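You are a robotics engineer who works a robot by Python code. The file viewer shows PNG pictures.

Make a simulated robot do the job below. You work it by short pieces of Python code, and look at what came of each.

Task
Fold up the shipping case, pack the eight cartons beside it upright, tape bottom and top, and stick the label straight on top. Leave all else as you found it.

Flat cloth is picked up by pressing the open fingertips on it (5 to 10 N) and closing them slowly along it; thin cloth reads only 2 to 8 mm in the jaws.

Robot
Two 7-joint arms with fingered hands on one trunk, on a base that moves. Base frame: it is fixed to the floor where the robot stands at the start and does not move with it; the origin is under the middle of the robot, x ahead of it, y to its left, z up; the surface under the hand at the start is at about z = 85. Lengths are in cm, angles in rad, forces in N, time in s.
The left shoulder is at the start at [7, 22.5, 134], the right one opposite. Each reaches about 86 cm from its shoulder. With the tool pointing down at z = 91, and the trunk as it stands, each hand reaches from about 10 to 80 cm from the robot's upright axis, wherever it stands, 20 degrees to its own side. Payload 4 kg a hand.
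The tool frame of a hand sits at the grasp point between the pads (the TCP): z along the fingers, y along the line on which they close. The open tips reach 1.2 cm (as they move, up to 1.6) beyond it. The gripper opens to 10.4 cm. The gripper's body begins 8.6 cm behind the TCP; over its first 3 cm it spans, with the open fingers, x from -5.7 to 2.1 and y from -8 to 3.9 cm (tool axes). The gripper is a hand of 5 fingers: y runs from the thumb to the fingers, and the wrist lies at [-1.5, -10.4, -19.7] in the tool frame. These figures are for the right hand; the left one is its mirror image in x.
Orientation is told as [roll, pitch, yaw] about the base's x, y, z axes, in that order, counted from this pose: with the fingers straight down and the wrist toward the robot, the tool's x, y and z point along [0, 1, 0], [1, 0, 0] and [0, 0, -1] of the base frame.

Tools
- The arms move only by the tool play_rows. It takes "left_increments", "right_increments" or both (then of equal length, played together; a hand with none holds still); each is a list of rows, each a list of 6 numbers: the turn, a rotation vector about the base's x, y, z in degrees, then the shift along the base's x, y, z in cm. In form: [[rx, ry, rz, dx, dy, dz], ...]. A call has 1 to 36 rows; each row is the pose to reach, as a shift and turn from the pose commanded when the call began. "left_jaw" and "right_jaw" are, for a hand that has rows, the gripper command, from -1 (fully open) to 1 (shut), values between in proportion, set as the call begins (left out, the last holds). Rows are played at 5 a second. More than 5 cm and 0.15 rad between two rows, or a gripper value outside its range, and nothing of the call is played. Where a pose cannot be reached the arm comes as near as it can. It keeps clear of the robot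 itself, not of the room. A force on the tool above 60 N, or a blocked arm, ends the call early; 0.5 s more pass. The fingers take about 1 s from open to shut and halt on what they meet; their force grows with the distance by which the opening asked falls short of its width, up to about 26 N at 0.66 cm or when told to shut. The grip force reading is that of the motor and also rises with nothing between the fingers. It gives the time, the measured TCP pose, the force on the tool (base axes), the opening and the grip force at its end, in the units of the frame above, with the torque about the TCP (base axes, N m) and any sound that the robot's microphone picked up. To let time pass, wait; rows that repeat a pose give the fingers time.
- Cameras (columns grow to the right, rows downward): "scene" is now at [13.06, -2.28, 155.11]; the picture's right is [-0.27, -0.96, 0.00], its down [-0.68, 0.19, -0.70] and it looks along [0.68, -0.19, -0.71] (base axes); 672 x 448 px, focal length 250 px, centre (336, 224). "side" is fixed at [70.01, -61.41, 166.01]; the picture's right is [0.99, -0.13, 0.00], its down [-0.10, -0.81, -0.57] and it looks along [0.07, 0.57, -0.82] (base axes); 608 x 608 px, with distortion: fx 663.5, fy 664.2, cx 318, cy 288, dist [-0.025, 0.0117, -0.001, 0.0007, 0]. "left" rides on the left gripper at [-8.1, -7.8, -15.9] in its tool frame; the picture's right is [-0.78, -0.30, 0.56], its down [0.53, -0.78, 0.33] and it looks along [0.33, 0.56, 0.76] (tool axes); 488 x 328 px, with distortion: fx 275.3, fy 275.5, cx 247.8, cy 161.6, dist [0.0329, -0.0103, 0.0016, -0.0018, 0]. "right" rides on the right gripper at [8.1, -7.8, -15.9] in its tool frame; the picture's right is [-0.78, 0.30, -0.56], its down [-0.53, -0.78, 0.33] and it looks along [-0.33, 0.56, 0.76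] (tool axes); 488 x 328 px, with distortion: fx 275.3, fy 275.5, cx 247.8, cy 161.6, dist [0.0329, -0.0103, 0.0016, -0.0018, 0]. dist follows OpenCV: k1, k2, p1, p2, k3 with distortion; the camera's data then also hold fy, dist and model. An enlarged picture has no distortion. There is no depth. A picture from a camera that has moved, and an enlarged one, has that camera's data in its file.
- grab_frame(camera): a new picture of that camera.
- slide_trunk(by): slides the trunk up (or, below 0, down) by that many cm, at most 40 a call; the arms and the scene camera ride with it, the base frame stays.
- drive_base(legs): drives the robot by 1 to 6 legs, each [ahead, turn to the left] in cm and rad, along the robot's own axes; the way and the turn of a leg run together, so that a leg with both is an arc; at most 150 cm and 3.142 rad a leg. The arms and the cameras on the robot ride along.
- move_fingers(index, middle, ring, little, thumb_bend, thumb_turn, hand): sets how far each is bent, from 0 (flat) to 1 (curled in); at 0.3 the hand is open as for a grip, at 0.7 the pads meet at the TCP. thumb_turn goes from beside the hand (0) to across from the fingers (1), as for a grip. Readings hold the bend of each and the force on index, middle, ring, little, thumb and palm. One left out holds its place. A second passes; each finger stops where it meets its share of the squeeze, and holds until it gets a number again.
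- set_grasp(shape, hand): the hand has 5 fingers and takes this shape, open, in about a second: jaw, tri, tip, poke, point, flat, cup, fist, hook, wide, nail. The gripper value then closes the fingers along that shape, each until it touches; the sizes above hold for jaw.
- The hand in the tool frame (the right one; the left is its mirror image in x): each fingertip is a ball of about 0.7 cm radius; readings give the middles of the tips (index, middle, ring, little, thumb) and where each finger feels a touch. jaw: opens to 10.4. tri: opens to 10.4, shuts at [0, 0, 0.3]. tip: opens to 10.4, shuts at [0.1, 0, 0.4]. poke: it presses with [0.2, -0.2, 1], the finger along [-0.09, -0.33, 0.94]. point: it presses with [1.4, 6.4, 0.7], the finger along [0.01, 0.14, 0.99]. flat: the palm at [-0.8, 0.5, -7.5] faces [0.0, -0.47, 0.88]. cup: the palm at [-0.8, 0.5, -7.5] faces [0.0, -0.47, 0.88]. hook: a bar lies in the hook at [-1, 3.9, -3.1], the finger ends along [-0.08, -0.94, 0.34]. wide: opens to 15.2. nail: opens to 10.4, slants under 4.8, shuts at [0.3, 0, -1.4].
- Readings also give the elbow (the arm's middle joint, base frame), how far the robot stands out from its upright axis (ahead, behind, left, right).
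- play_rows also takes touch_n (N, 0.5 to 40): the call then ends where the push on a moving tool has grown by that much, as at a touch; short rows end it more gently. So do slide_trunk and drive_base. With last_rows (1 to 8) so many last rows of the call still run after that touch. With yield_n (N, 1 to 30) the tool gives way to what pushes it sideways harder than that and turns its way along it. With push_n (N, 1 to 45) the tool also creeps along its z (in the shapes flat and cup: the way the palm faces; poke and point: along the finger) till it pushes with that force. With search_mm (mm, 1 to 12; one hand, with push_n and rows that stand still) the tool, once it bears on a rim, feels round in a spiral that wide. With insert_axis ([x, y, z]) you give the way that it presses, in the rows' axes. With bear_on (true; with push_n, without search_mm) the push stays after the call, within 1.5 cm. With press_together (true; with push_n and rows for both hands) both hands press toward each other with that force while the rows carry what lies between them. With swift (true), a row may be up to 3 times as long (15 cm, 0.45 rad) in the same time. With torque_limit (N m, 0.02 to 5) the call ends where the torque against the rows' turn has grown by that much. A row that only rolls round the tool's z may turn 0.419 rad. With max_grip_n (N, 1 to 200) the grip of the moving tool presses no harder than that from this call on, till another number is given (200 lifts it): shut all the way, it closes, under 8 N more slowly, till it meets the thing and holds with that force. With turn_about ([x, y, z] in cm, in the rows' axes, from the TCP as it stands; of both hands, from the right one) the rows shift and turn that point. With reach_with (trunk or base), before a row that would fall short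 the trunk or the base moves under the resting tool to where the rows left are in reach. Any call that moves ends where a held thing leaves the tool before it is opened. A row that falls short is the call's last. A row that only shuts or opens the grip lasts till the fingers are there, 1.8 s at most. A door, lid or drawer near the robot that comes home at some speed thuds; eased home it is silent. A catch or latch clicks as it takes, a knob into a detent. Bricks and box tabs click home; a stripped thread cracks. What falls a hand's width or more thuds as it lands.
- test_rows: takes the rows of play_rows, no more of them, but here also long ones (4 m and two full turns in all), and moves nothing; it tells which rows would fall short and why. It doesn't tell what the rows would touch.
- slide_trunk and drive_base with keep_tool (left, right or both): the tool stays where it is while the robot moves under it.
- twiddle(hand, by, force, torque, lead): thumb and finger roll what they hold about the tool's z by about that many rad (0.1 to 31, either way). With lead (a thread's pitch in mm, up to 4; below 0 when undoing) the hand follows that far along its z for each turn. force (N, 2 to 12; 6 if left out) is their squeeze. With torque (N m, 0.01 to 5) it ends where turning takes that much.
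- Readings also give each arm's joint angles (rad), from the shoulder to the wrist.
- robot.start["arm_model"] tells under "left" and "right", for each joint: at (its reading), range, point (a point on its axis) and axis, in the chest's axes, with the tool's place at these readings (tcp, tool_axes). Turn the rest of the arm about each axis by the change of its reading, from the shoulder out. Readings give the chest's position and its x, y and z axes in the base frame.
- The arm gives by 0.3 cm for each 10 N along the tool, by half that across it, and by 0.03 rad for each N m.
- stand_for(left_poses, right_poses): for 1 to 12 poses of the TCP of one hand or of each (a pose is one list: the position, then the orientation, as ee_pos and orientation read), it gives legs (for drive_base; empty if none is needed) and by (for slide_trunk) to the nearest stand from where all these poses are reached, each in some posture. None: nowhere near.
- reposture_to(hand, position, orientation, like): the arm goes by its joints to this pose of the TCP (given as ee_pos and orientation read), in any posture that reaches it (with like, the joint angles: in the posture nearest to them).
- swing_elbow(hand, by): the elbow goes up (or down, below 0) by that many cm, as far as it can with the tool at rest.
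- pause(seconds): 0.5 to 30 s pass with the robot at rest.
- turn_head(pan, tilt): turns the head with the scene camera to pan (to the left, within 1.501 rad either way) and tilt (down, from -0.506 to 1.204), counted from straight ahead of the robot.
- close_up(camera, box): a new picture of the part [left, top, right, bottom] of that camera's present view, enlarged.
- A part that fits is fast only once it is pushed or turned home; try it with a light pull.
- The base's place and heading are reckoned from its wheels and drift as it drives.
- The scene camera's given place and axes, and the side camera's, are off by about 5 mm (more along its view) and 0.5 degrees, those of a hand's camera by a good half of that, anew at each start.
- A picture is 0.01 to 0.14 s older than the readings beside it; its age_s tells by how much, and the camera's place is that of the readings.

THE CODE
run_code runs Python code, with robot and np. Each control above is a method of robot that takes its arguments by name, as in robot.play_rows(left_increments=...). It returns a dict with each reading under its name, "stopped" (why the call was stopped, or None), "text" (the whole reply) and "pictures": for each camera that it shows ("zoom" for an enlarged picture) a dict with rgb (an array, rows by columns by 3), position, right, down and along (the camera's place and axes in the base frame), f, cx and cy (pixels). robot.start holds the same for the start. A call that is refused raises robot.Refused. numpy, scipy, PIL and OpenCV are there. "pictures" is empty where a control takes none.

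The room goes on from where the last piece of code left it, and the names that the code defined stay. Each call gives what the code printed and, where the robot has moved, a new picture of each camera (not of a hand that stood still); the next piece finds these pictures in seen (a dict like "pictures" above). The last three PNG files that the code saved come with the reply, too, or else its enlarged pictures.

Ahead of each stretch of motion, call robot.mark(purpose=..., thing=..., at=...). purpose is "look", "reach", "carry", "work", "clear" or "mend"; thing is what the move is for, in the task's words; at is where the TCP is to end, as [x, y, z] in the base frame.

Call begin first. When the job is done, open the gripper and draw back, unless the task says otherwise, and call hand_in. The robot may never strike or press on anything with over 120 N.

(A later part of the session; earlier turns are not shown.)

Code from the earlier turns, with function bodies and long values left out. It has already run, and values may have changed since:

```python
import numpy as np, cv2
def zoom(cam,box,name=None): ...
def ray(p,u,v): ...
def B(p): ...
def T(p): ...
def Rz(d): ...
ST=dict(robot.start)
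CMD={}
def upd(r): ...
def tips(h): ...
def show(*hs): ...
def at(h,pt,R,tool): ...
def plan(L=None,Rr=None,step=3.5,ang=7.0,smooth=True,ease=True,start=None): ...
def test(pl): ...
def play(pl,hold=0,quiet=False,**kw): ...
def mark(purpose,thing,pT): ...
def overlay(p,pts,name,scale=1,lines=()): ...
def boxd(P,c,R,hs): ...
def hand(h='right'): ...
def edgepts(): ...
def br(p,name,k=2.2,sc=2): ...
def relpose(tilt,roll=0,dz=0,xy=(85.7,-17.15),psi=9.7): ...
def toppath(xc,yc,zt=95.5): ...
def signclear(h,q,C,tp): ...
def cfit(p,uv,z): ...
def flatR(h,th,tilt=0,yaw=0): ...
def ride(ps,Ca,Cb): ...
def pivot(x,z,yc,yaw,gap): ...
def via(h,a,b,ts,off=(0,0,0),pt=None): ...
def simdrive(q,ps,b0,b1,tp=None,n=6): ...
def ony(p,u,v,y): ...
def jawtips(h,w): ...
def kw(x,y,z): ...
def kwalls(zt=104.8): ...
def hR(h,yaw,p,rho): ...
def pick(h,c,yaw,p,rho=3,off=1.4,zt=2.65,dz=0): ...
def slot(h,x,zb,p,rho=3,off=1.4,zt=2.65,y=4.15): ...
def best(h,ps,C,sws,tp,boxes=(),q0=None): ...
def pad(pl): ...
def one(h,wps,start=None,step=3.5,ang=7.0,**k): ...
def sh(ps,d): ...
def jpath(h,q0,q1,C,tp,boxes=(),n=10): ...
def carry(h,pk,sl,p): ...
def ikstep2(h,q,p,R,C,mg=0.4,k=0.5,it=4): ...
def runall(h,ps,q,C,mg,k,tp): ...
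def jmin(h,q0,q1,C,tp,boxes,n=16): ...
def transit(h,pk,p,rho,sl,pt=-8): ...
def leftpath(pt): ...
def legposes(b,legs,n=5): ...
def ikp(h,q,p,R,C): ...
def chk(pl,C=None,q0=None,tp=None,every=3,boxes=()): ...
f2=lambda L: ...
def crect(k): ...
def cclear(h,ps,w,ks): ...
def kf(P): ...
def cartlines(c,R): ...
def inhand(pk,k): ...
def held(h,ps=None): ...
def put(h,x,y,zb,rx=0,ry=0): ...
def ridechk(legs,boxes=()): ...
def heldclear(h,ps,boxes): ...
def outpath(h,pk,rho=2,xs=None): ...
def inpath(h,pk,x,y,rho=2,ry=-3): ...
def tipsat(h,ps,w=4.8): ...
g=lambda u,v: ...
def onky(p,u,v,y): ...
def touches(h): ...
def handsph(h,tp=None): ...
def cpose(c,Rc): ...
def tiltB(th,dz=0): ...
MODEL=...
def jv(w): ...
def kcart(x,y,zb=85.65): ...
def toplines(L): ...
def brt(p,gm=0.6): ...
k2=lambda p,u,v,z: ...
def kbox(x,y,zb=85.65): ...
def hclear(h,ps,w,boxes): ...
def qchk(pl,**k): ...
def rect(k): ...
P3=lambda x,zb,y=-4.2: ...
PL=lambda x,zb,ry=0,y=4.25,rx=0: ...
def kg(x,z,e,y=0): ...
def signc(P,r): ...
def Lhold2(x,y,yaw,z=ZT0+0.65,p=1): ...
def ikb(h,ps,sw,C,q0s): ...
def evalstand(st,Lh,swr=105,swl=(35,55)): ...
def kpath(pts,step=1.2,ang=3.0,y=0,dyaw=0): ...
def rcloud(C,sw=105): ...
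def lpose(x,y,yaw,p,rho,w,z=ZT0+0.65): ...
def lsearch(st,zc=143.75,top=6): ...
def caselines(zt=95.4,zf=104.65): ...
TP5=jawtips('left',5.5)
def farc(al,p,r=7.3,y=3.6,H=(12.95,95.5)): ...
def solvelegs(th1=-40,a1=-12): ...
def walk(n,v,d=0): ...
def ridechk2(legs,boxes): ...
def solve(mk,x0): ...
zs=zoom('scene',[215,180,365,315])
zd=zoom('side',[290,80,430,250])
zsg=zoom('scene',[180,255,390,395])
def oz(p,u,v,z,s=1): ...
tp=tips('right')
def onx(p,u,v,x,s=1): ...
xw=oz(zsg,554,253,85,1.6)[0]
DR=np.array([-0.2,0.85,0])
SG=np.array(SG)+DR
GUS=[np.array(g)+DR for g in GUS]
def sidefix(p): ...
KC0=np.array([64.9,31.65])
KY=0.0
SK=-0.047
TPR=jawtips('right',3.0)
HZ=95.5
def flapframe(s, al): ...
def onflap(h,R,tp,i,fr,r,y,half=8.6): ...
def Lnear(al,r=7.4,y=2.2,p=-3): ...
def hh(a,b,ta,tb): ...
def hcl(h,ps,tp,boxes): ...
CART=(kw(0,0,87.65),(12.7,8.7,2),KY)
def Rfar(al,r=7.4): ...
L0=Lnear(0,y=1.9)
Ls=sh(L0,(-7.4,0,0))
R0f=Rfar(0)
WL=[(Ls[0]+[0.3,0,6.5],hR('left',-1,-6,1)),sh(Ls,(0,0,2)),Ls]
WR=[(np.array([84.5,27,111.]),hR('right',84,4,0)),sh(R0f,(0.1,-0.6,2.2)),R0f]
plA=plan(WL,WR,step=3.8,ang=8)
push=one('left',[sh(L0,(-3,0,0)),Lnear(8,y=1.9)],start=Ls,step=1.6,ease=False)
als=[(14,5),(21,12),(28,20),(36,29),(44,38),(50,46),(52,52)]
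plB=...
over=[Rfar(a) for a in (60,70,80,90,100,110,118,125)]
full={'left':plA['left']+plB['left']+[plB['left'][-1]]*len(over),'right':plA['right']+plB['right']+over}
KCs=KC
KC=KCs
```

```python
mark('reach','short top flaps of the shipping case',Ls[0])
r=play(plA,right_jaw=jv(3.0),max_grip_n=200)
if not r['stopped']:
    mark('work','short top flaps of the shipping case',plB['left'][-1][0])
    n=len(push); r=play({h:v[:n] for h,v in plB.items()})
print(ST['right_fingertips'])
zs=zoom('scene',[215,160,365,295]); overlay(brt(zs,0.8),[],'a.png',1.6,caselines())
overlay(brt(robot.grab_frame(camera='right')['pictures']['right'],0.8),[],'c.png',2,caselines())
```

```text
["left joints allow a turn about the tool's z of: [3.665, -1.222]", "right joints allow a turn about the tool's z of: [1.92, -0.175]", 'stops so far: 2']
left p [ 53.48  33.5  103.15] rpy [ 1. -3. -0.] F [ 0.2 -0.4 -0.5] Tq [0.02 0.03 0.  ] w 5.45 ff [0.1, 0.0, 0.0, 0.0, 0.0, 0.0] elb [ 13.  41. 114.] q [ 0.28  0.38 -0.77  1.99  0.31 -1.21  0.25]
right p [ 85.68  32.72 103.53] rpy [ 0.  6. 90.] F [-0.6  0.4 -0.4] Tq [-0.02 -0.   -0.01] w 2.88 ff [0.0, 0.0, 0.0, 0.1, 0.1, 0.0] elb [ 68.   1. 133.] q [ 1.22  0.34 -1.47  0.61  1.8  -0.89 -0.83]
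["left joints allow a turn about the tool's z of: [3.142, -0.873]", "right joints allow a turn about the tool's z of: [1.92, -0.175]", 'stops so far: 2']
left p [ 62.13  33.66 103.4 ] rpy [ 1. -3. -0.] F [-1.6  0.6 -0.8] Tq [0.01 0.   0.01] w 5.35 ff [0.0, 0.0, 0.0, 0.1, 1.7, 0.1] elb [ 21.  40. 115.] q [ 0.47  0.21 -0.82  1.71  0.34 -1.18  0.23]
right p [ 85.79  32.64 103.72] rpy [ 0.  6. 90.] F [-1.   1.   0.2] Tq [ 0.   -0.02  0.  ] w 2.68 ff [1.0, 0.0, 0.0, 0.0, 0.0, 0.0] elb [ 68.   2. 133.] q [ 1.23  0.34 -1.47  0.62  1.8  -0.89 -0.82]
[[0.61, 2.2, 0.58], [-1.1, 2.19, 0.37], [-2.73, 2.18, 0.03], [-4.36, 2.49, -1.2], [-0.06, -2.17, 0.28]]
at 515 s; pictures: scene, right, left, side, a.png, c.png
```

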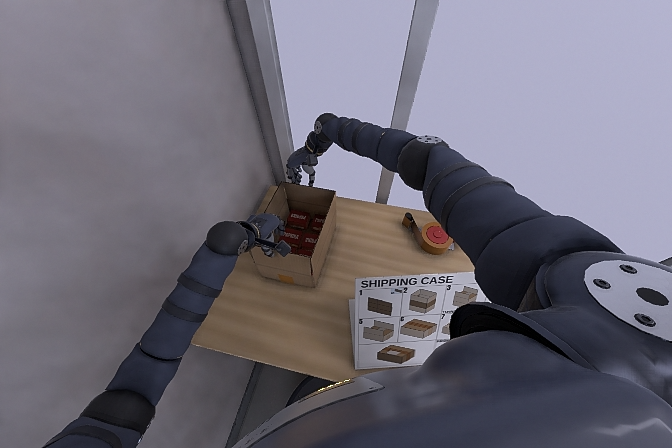

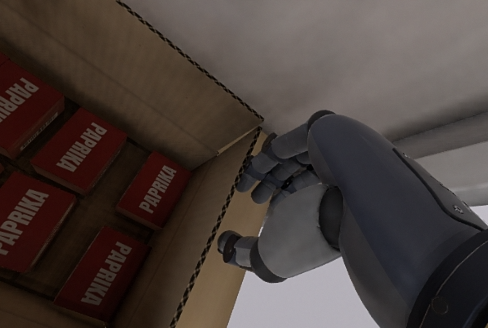

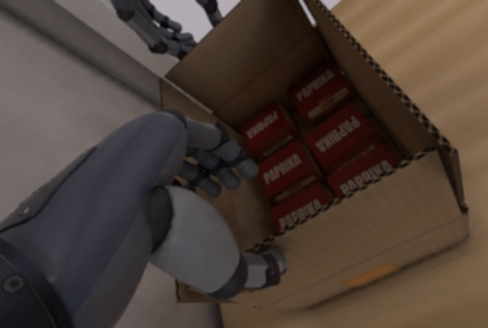

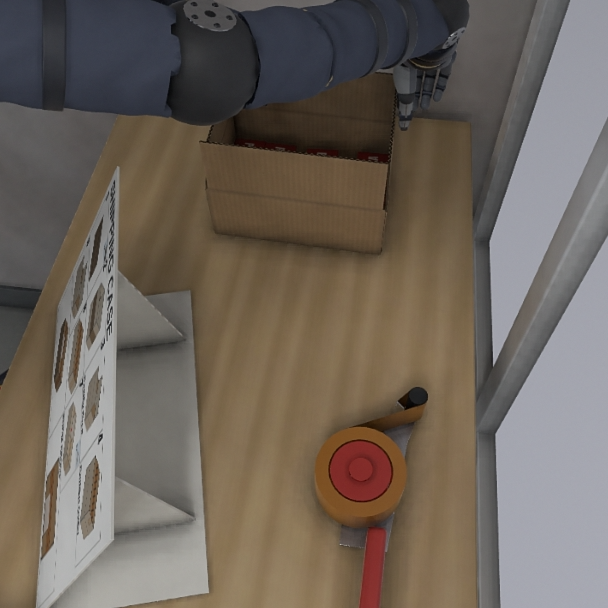

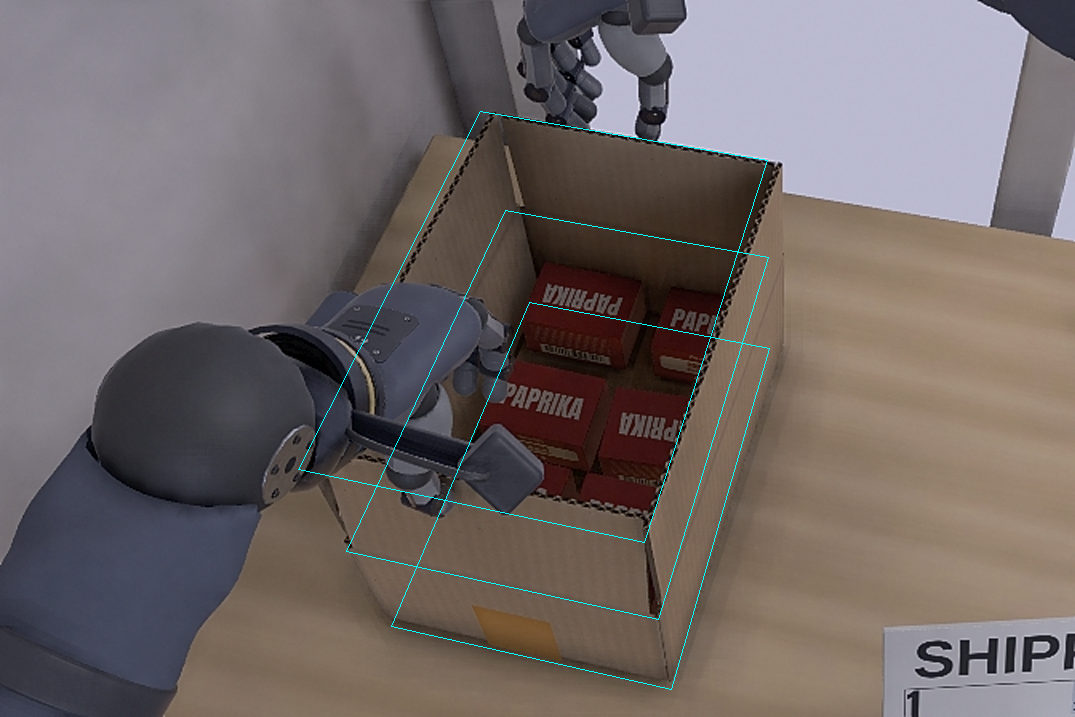

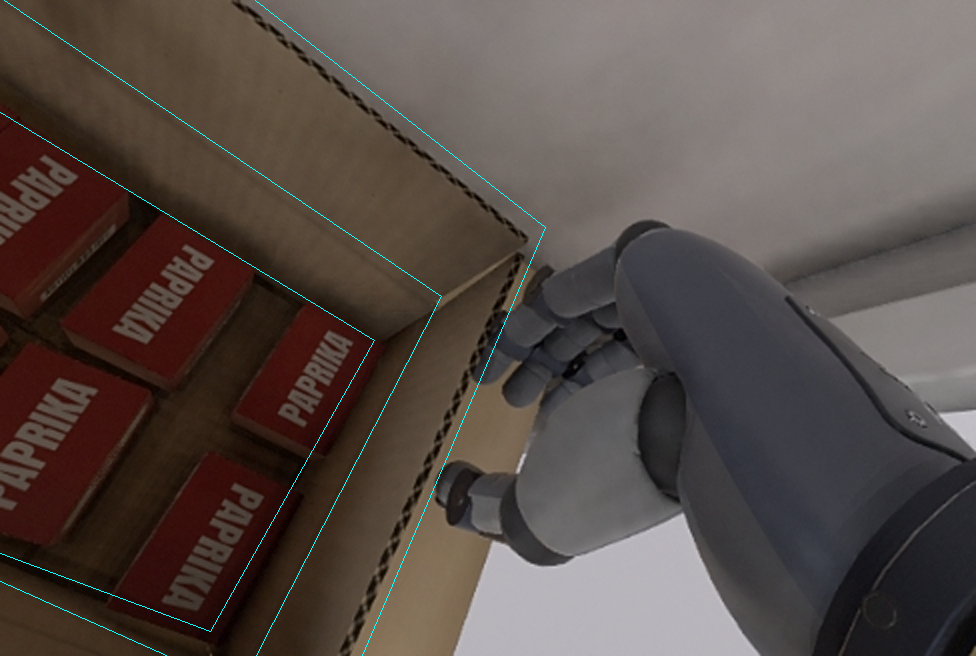

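```python
pts={'NRb':oz(zs,665,681,85,1.6),'FRb':oz(zs,785,340,85,1.6),'NLc':oz(zs,349,543,95.4,1.6),'FLt':oz(zs,489,114,104.65,1.6),'FRt':oz(zs,779,164,104.65,1.6),'NRt':oz(zs,647,540,104.65,1.6)}
print({k:v.round(2).tolist() for k,v in pts.items()})
zd=sidefix(zoom('side',[185,100,405,280])); print(oz(zd,0,0,85))
ps_=sidefix(seen['side']) if False else sidefix(robot.grab_frame(camera='side')['pictures']['side'])
print('side',oz(ps_,216,233,85),oz(ps_,380,251,85),oz(ps_,200,141,104.65),oz(ps_,388,164,104.65))
KC=np.array([71.55,31.25]); KY=-2.3
def caselines(zt=95.4,zf=104.65):
    return [[kw(x+SK*y,y,z) for x,y in((-13.08,-9.15),(13.08,-9.15),(13.08,9.15),(-13.08,9.15),(-13.08,-9.15))] for z in (85,zt,zf)]
overlay(brt(zs,0.8),[],'a.png',1.6,caselines()); overlay(brt(zd,0.8),[],'b.png',1.6,caselines())
print(kf(tips('left')[4]),kf(tips('right')[0]),kf(Lnear(8,y=2.0)[0]),kf(CMD['left'][0]),kf(Rfar(0)[0]),kf(CMD['right'][0]))
```

```text
{'NRb': [58.72, 22.93], 'FRb': [85.41, 21.51], 'NLc': [58.82, 40.81], 'FLt': [84.36, 40.1], 'FRt': [84.3, 21.66], 'NRt': [58.44, 22.31]}
[45.15 59.68]
side [58.81 23.13] [84.81 22.54] [59.21 22.79] [84.42 21.38]
[-12.98   1.88 102.89] [ 13.48   4.07 102.92] [ -9.34   2.   103.38] [ -9.57   1.87 103.38] [ 14.46   1.1  103.48] [ 14.24   2.02 103.48]
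at 515 s; pictures: a.png, b.png
```

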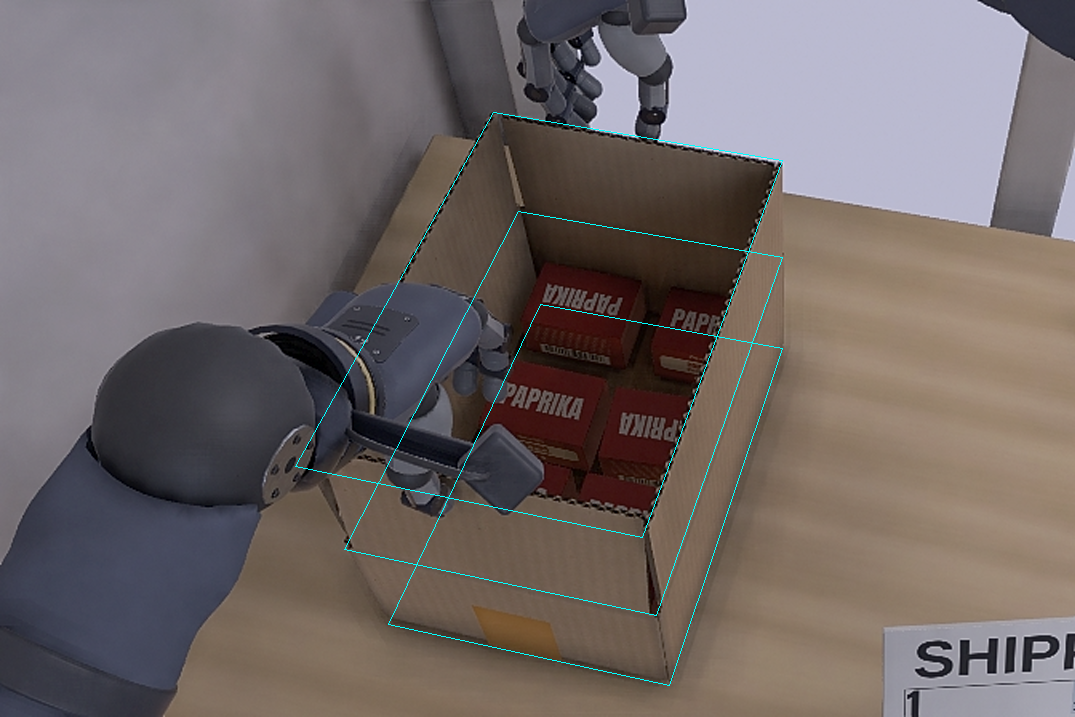

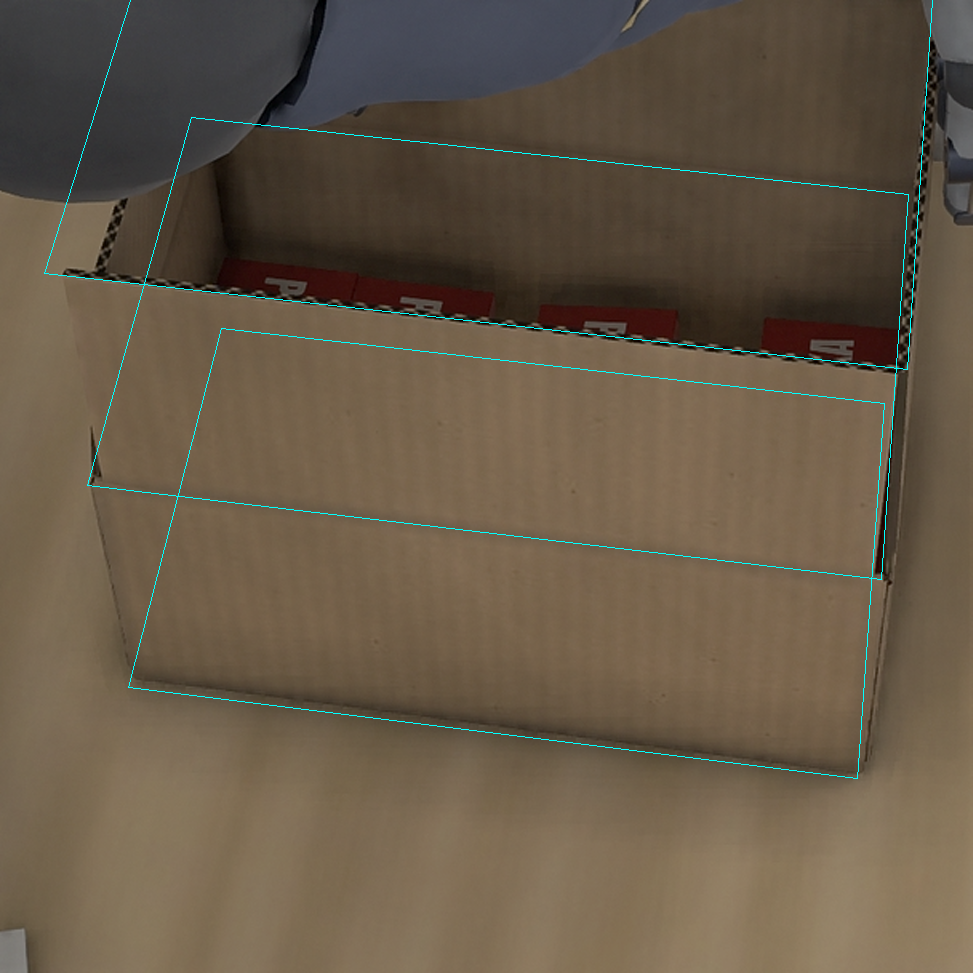

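```python
def Rfar(al,r=7.4,y=2.9): return onflap('right',hR('right',KY+90,6,0),TPR,0,flapframe(1,al),r,y)
als=[(8,1),(14,8),(21,15),(28,23),(36,31),(44,40),(50,47),(52,52)]
plB={'left':[Lnear(a,y=2.1) for a,b in als],'right':[Rfar(b) for a,b in als]}
print([hcl('right',x,TPR,kwalls()[2:]) for x in plB['right'][-2:]],hcl('left',plB['left'][-1],TP5,kwalls()[2:]))
r=play(plB)
zs=zoom('scene',[215,160,365,295]); overlay(brt(zs,0.8),[],'a.png',1.6,caselines())
```

```text
[[(2.31, 16), (4.69, 22)], [(2.32, 16), (4.66, 22)]] [(1.36, 21), (9.11, 14)]
["left joints allow a turn about the tool's z of: [1.571, -0.698]", "right joints allow a turn about the tool's z of: [0.175, -0.698]", 'stops so far: 2']
left p [ 67.17  33.83 101.42] rpy [ 1. -3. -2.] F [-3.8  0.1  1.5] Tq [0.02 0.09 0.  ] w 5.33 ff [0.0, 0.0, 0.1, 0.0, 3.3, 0.1] elb [ 25.  39. 117.] q [ 0.57  0.11 -0.84  1.44  0.38 -1.07  0.14]
right p [ 79.54  31.46 101.56] rpy [-0.  6. 88.] F [3.  0.7 2.3] Tq [ 0.06 -0.04 -0.07] w 2.81 ff [3.4, 0.0, 0.1, 0.0, 0.1, 0.1] elb [ 69.  -4. 133.] q [ 1.22  0.51 -1.64  1.07  1.63 -0.7  -0.41]
at 517 s; pictures: scene, right, left, side, a.png
```

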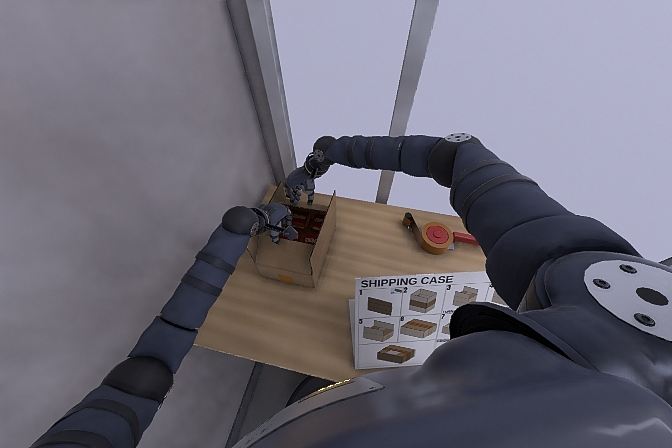

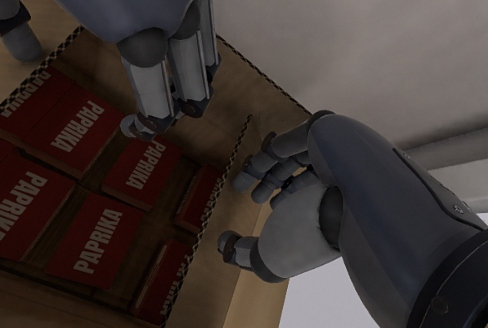

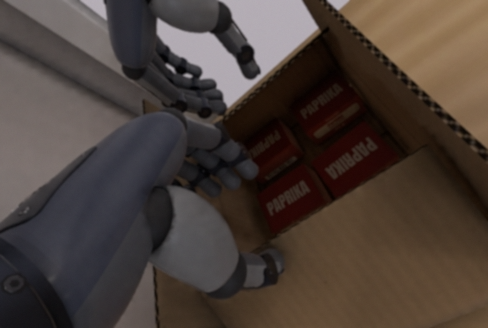

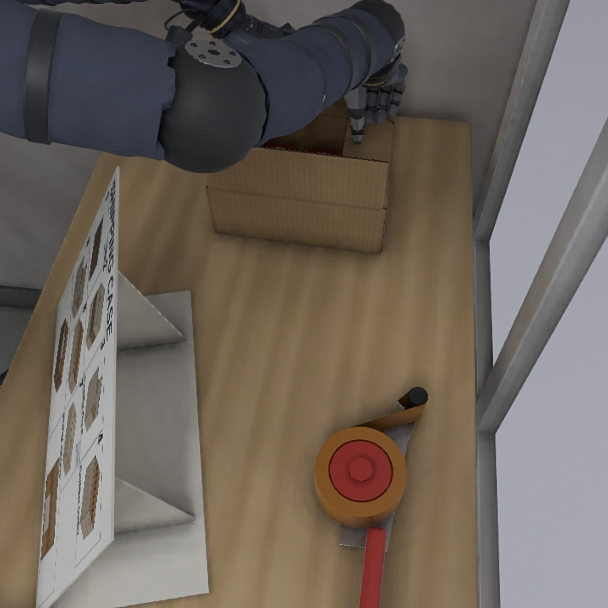

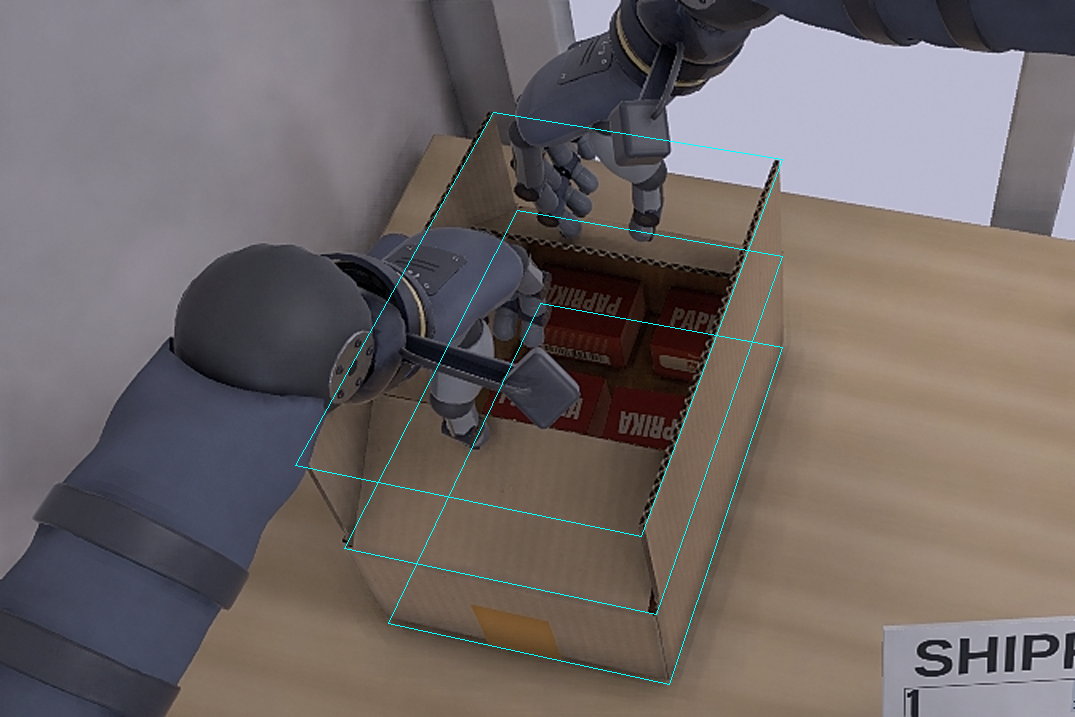

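```python
over=[Rfar(a,y=2.7) for a in (60,68,76,84,92,100,108,115,121,126)]
print([hh(CMD['left'],x,TP5,TPR)[0] for x in over])
r=play({'right':over},touch_n=11); show('left')
zs=zoom('scene',[215,160,365,295]); overlay(brt(zs,0.8),[],'a.png',1.6,caselines())
```

```text
[3.8, 3.2, 2.5, 2.0, 1.9, 1.9, 2.0, 2.0, 2.1, 2.2]
["right joints allow a turn about the tool's z of: [0.0, -0.524]", 'stops so far: 2']
right p [77.11 31.21 94.04] rpy [-0.  6. 88.] F [-0.3  0.5  4.2] Tq [ 0.1  -0.16 -0.03] w 2.75 ff [0.0, 0.0, 4.0, 0.1, 0.1, 0.1] elb [ 68.  -2. 129.] q [ 1.09  0.43 -1.66  0.96  1.62 -0.58 -0.47]
left p [ 67.21  33.8  101.41] rpy [ 1. -3. -2.] F [-0.7  1.1  2.3] Tq [ 0.03  0.14 -0.04] w 5.62 ff [0.1, 0.0, 0.0, 0.1, 2.9, 0.0] elb [ 25.  40. 117.] q [ 0.57  0.11 -0.84  1.44  0.38 -1.07  0.14]
at 521 s; pictures: scene, right, left, side, a.png
```

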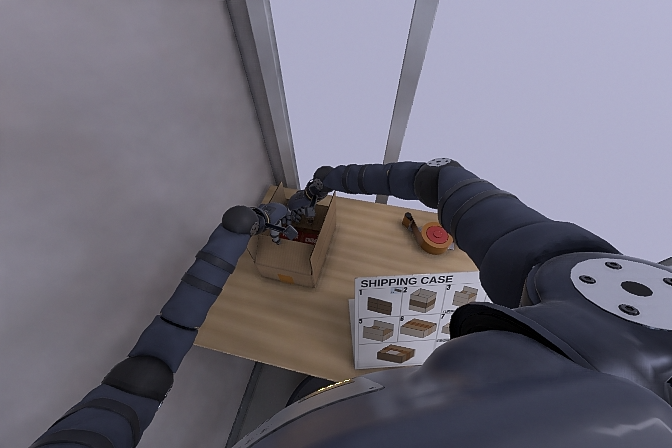

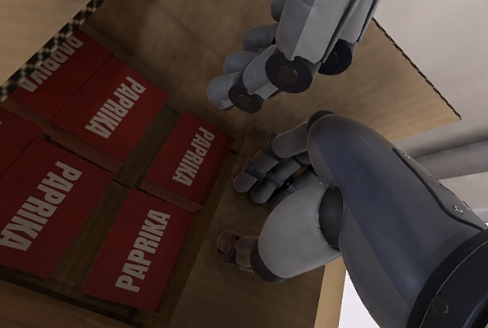

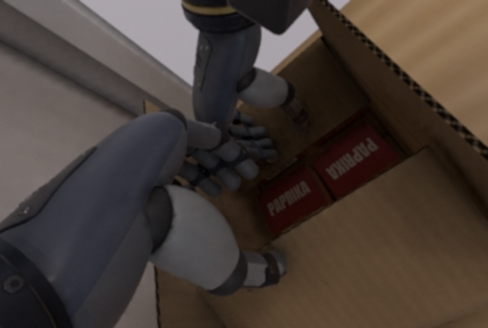

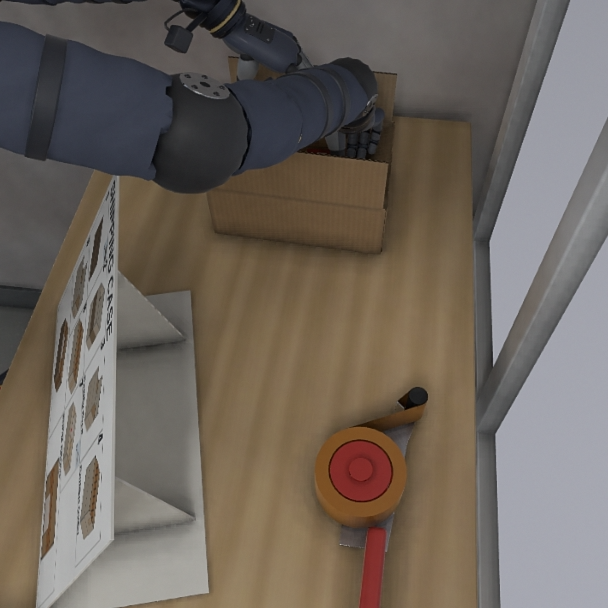

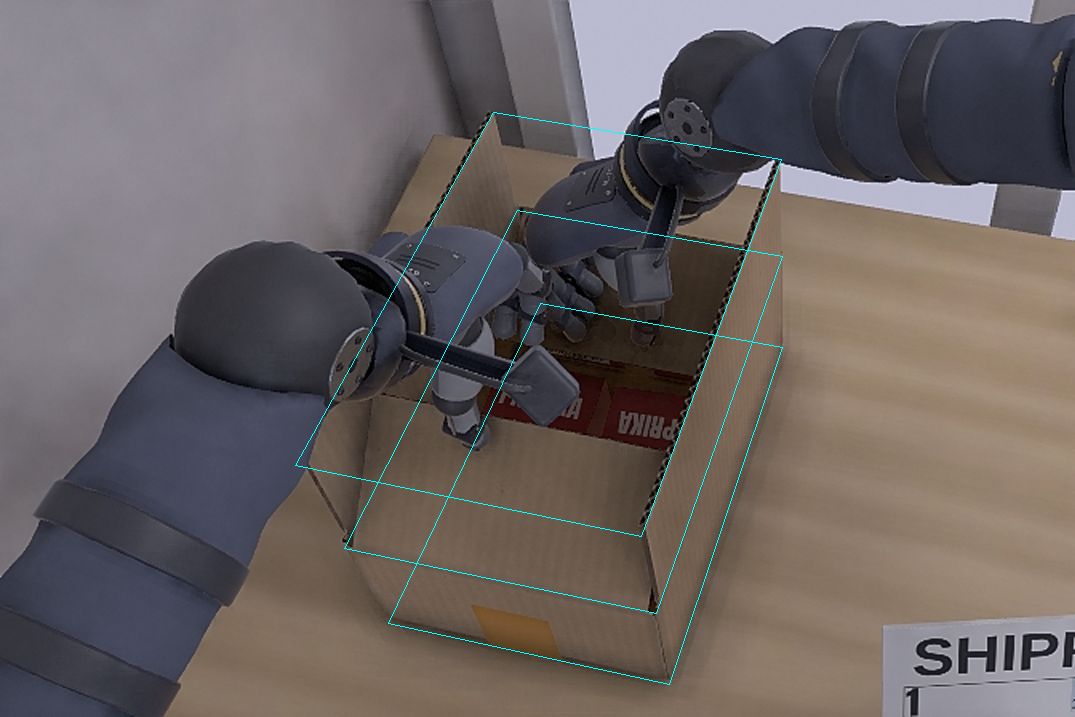

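```python
HZL=95.8
def longframe(s,al):   # s=-1 right, +1 left
    a=np.radians(al); return np.array([0,s*9.0,HZL]),np.array([0,-s*np.sin(a),np.cos(a)]),np.array([0,s*np.cos(a),np.sin(a)]),np.array([1.,0,0])
def Rlong(al,x=3.6):
    t=al/90; return onflap('right',hR('right',KY+90,-12+15*t,0),TPR,0,longframe(-1,al),6.4-0.8*t,x,half=12.8)
R1=Rlong(0)
WR=[Rfar(105,y=2.7),Rfar(75,y=2.7),(kw(7.6,0,104),hR('right',KY+90,4,0)),(kw(6.8,-6,107.6),hR('right',KY+90,-3,0)),(kw(4.8,-14.0,107.2),hR('right',KY+90,-10,0)),sh(R1,(0,-1.0,1.5)),sh(R1,(0,-0.8,0))]
r1=one('right',WR,step=3.5)
print(kf(R1[0]),[min(hcl('right',x,TPR,kwalls()[2:]))[0] for x in r1])
TPW=np.array([[-0.65,7.6,-0.7],[1.1,7.6,-0.6],[2.8,7.7,-1.0],[4.3,7.3,-2.7],[0,-3.55,0.25]])
Lh1=at('left',kw(-5.9,2.3,96.0),hR('left',KY,4.4,1),TPW[4]); print((TPW@Lh1[1].T+Lh1[0]).round(1))
arcR=[Rlong(a) for a in (0,8,16,26,36,46,56,66,75,83,90)]
print([(kf(x[0]).round(1).tolist(),hh(Lh1,x,TPW,TPR)[0]) for x in arcR])
q=chk({'right':r1+arcR},tp={'right':TPR},every=4); test({'right':r1+arcR})
```

```text
[  4.2  -13.52 102.08] [2.62, 2.6, 2.92, 4.5, 2.61, 1.73, 1.83, 2.83, 1.16, 0.8]
[[76.9 32.7 96.1]
 [77.  34.4 96. ]
 [77.2 36.1 96.4]
 [77.  37.6 98.2]
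 [65.7 33.8 96. ]]
[([4.2, -13.5, 102.1], 9.5), ([4.2, -12.4, 102.3], 8.4), ([4.2, -11.3, 102.3], 7.3), ([4.2, -9.9, 102.1], 5.8), ([4.2, -8.7, 101.6], 4.4), ([4.2, -7.6, 100.8], 3.2), ([4.2, -6.8, 100.1], 2.4), ([4.2, -6.3, 99.3], 1.7), ([4.2, -5.9, 98.5], 0.9), ([4.2, -5.7, 97.8], 0.3), ([4.2, -5.6, 97.2], 0.2)]
0 r [77. 31. 96.] elb [ 68.  -3. 130.] [ 1.1  0.5 -1.7  1.   1.6 -0.6 -0.4]
4 r [ 78.  27. 107.] elb [ 71. -12. 136.] [ 1.3  0.8 -1.6  1.4  1.6 -0.6 -0.3]
8 r [ 75.  17. 104.] elb [ 67. -24. 135.] [ 1.   1.1 -1.6  1.7  1.8 -0.3 -0.7]
12 r [ 75.  20. 102.] elb [ 69. -20. 135.] [ 1.1  1.  -1.7  1.6  1.7 -0.3 -0.5]
16 r [ 75.  24. 100.] elb [ 70. -14. 134.] [ 1.2  0.8 -1.7  1.5  1.5 -0.4 -0.3]
20 r [76. 26. 97.] elb [ 70. -10. 133.] [ 1.2  0.7 -1.8  1.3  1.5 -0.5 -0.3]
n 21 {'r sign': (9.9, 9, 18), 'r err': (-0.0, 20, 0), 'arms': (2.1, 19, 0)}
TEST: every row is in reach
at 521 s; pictures: scene, side
```

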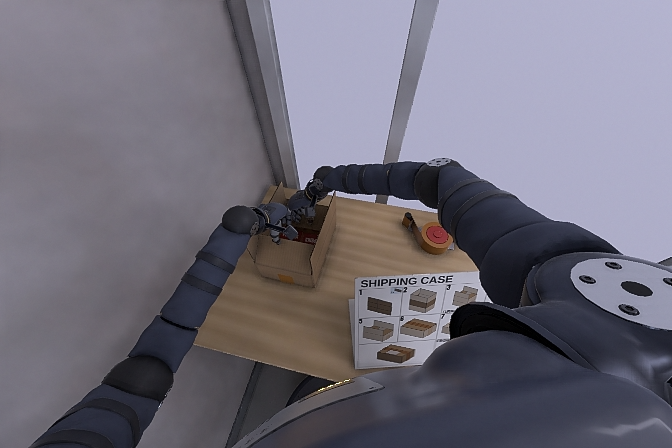

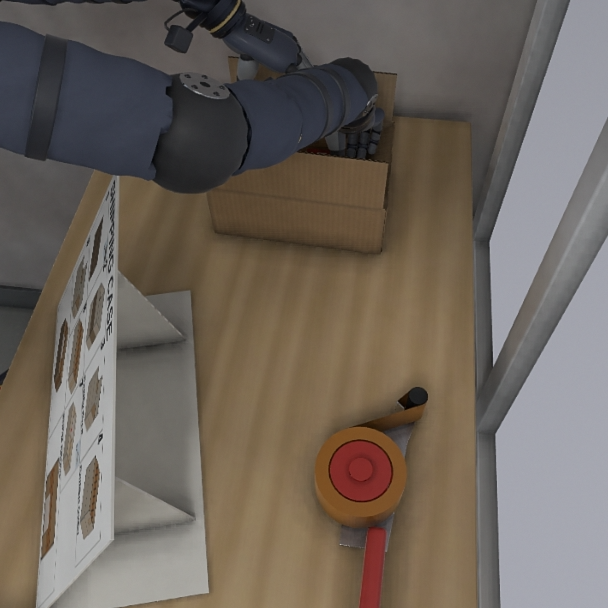

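```python
mark('reach','right long top flap of the shipping case',r1[-1][0])
r=play({'right':r1}); show('left')
zs=zoom('scene',[215,160,365,295]); pl_=robot.grab_frame(camera='left')['pictures']['left']
def flaplines(fr,half=8.6):
    H,er,en,ey=fr; return [[kw(*(H+er*u+ey*w)) for u,w in((0,-half),(9.15,-half),(9.15,half),(0,half))]]
L=flaplines(flapframe(1,50))+flaplines(flapframe(1,70))
overlay(brt(zs,0.8),[],'a.png',1.6,L); overlay(brt(pl_,0.7),[],'b.png',2,L)
```

```text
["right joints allow a turn about the tool's z of: [0.0, -2.793]", 'stops so far: 2']
right p [ 74.97  16.9  101.87] rpy [ -0. -12.  87.] F [-0.8  0.9 -0.8] Tq [-0.02 -0.03 -0.02] w 2.78 ff [0.1, 0.0, 0.0, 0.1, 0.0, 0.0] elb [ 67. -23. 134.] q [ 0.98  1.09 -1.57  1.66  1.81 -0.29 -0.72]
left p [ 67.23  33.85 101.38] rpy [ 1. -3. -2.] F [-0.8  1.4  1.7] Tq [0.   0.02 0.02] w 5.44 ff [0.1, 0.0, 0.0, 0.1, 2.2, 0.0] elb [ 25.  40. 117.] q [ 0.57  0.11 -0.84  1.43  0.38 -1.06  0.14]
at 523 s; pictures: scene, right, side, a.png, b.png
```

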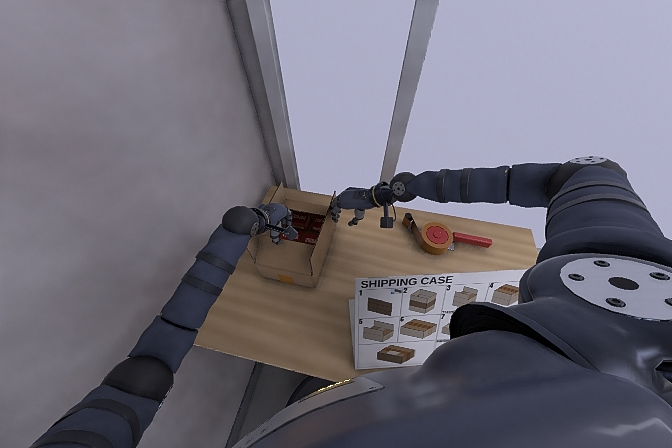

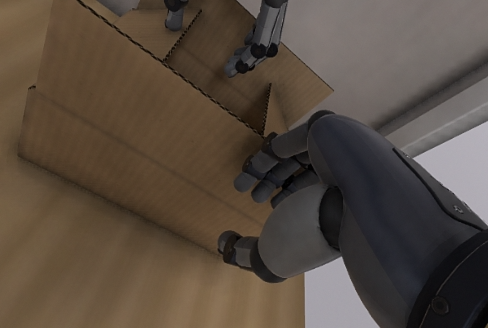

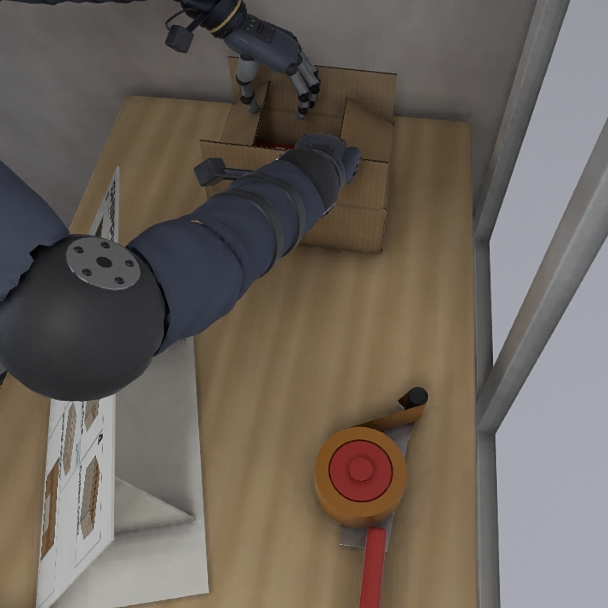

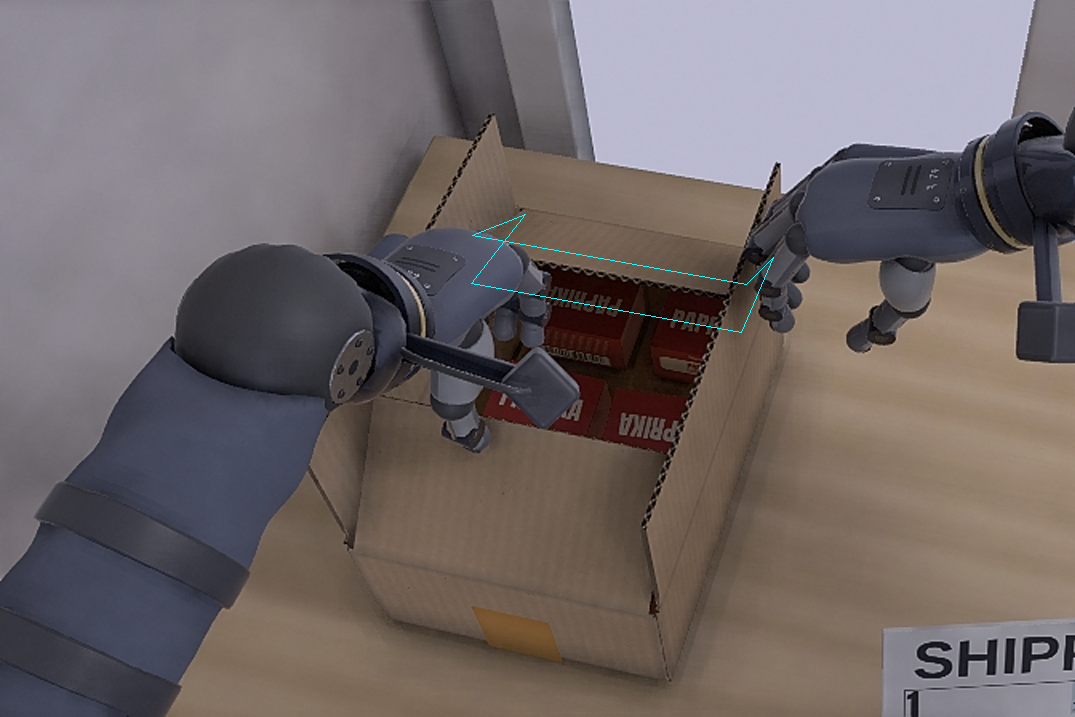

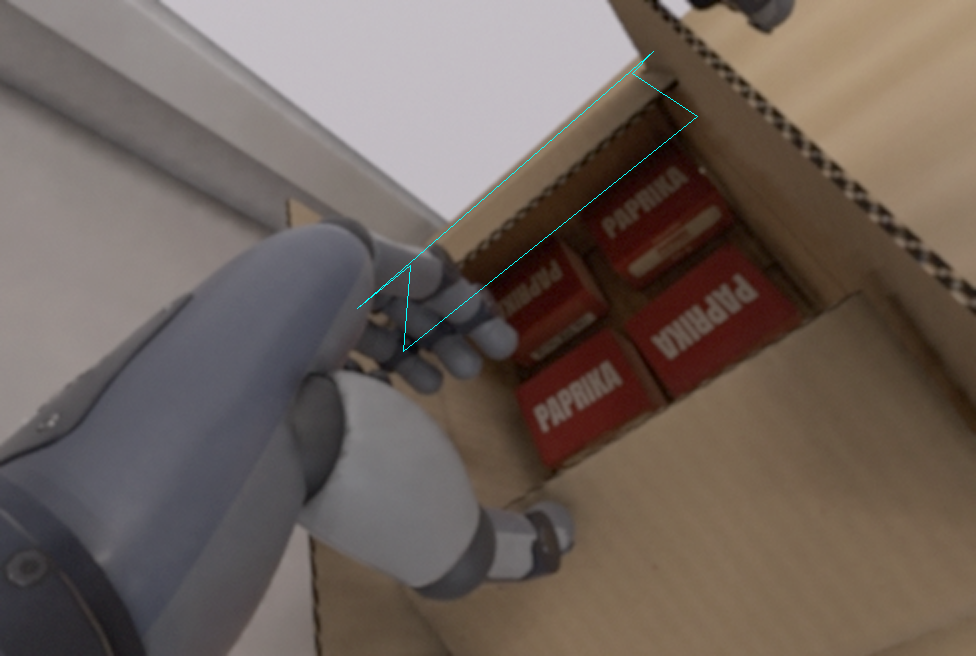

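```python
print(ST['left_bend'])
mark('work','short top flaps of the shipping case',kw(-1,2.7,96))
r=upd(robot.move_fingers(index=0.1,middle=0.1,ring=0.1,little=0.1,thumb_bend=0.38,hand='left')); print(r['stopped']); hand('left'); show('left')
print(np.array([kf(t) for t in tips('left')]).round(2))
```

```text
[0.5, 0.49, 0.49, 0.49, 0.5, 1.0]
None
tips [[-0.91, 7.99, -0.95], [1.08, 8.37, -0.47], [3.06, 8.07, -1.04], [4.73, 6.27, -2.17], [0.18, -4.88, 0.17]]
bend [0.15, 0.16, 0.15, 0.22, 0.36, 1.0] ff [0.0, 0.0, 0.0, 0.0, 2.5, 0.1] grip 1.6
['left_touch: [-, -, -, -, [0.24, -4.41, 0.68]]']
left p [ 67.2   33.84 101.4 ] rpy [ 1. -3. -2.] F [-2.4  0.7  0.8] Tq [-0.    0.02 -0.05] w 11.49 ff [0.0, 0.0, 0.0, 0.0, 2.5, 0.1] elb [ 25.  40. 117.] q [ 0.57  0.11 -0.84  1.44  0.38 -1.06  0.14]
[[  3.48   1.5  102.74]
 [  3.88   3.49 102.3 ]
 [  3.55   5.47 102.88]
 [  1.7    7.12 103.94]
 [ -9.32   2.6  100.99]]
at 525 s; pictures: scene, left, side
```

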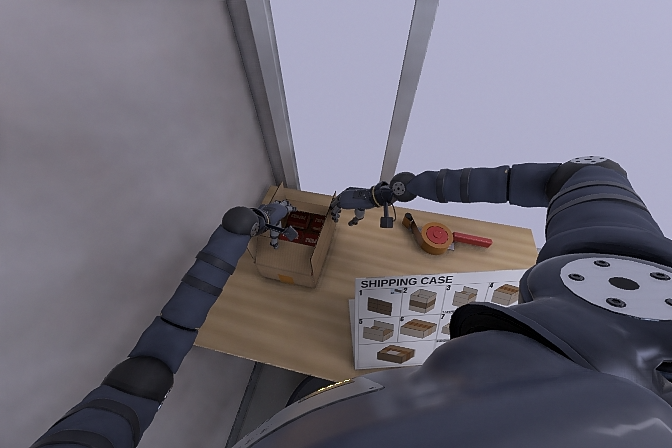

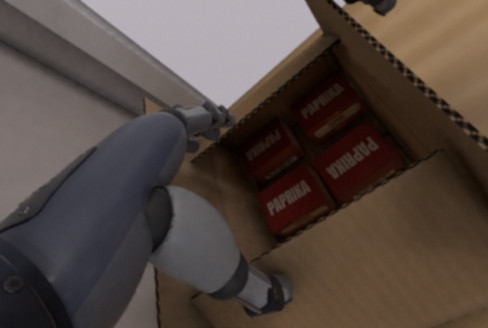

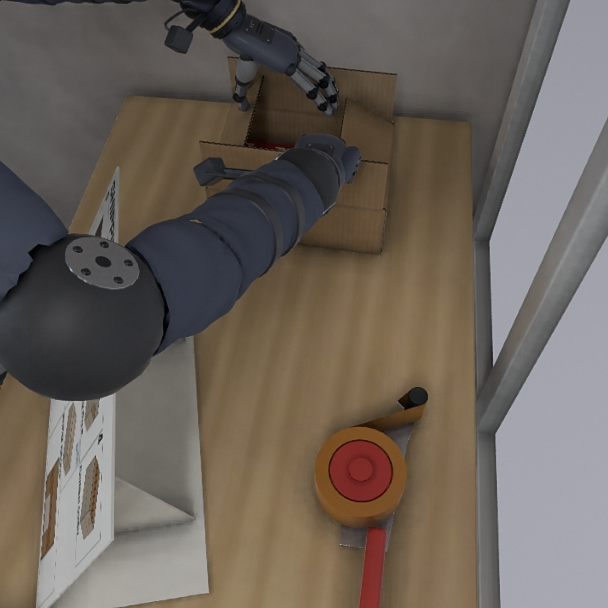

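```python
THW=np.array([0.1,-4.85,0.2]); TPW=np.array([[-0.95,8.3,-1.3],[1.08,8.7,-0.8],[3.1,8.4,-1.4],[4.8,6.9,-2.6],THW])
def Lsp(al,r,p,y):
    a=np.radians(al); return at('left',kw(-12.95-0.12+r*np.sin(a)-0.85*np.cos(a),y,HZ+r*np.cos(a)+0.85*np.sin(a)),hR('left',KY,p,1),THW)
seq=[Lsp(45,6.7,-4.5,2.6),Lsp(52,6.9,-7,2.6),Lsp(61,7.1,-10,2.6),Lsp(70,7.3,-12,2.65),Lsp(78,7.4,-12,2.7),Lsp(85,7.4,-10,2.7),Lsp(89,7.3,-5,2.7),Lsp(92,7.15,0,2.7),Lsp(93,7.1,3.8,2.7)]
for x in seq: print(kf(x[0]+x[1]@THW).round(1),kf(x[0]+x[1]@TPW[1]).round(1),hcl('left',x,TPW,kwalls()[2:]))
q=chk({'left':seq},tp={'left':TPW},every=4)
r=play({'left':seq},hold=1); hand('left'); print(np.array([kf(t) for t in tips('left')]).round(2))
zs=zoom('scene',[215,160,365,295]); overlay(brt(zs,0.8),[],'a.png',1.6,caselines())
```

```text
[ -8.9   2.6 100.8] [  4.5   3.5 102.9] [(0.9, 12), (9.42, 15)]
[ -8.2   2.6 100.4] [  5.2   3.5 103.1] [(0.9, 12), (9.42, 15)]
[-7.3  2.6 99.7] [  5.9   3.5 103. ] [(0.91, 12), (9.13, 0)]
[-6.5  2.7 98.8] [  6.5   3.6 102.6] [(0.87, 12), (8.03, 0)]
[-6.   2.7 97.9] [  7.    3.6 101.7] [(0.74, 21), (7.13, 0)]
[-5.8  2.7 97. ] [  7.4   3.6 100.3] [(0.72, 20), (6.52, 0)]
[-5.8  2.7 96.5] [ 7.6  3.6 98.7] [(0.62, 20), (6.53, 0)]
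[-5.9  2.7 96.1] [ 7.7  3.7 97.1] [(0.6, 20), (6.54, 0)]
[-5.9  2.7 96. ] [ 7.7  3.7 96.1] [(0.59, 20), (6.62, 0)]
0 l [ 68.  34. 101.] elb [ 25.  40. 117.] [ 0.6  0.1 -0.8  1.4  0.4 -1.   0.1]
4 l [70. 34. 99.] elb [ 25.  38. 116.] [ 0.5  0.1 -0.8  1.3  0.3 -0.8  0.1]
8 l [71. 34. 96.] elb [ 31.  39. 120.] [ 0.7 -0.  -1.   1.   0.5 -0.9  0.1]
n 9 {'l sign': (14.1, 3, 18), 'l err': (-0.0, 8, 0), 'l wall': (8.8, 0, 7), 'l elbwall': (8.8, 0, 7), 'arms': (9.8, 4, 0)}
["left joints allow a turn about the tool's z of: [0.873, -0.698]", 'stops so far: 2']
left p [70.53 33.76 96.25] rpy [ 1.  4. -2.] F [ 2.5 -0.9  4.1] Tq [ 0.03  0.04 -0.01] w 13.39 ff [0.0, 1.8, 0.1, 0.0, 3.5, 0.0] elb [ 31.  38. 119.] q [ 0.69 -0.03 -0.9   1.04  0.44 -0.96  0.09]
tips [[-1.01, 8.44, -1.16], [1.05, 9.24, -0.75], [3.12, 8.71, -1.27], [5.02, 7.1, -2.96], [0.16, -6.39, -0.04]]
bend [0.1, 0.1, 0.1, 0.08, 0.27, 1.0] ff [0.0, 1.8, 0.1, 0.0, 3.5, 0.0] grip 3.1
['left_touch: [-, [1.08, 9.16, -0.1], -, -, [0.25, -6.12, 0.6]]']
[[ 7.37  1.45 96.86]
 [ 8.14  3.52 96.45]
 [ 7.65  5.58 97.04]
 [ 6.15  7.44 98.87]
 [-7.5   2.62 96.69]]
at 528 s; pictures: scene, left, side, a.png
```

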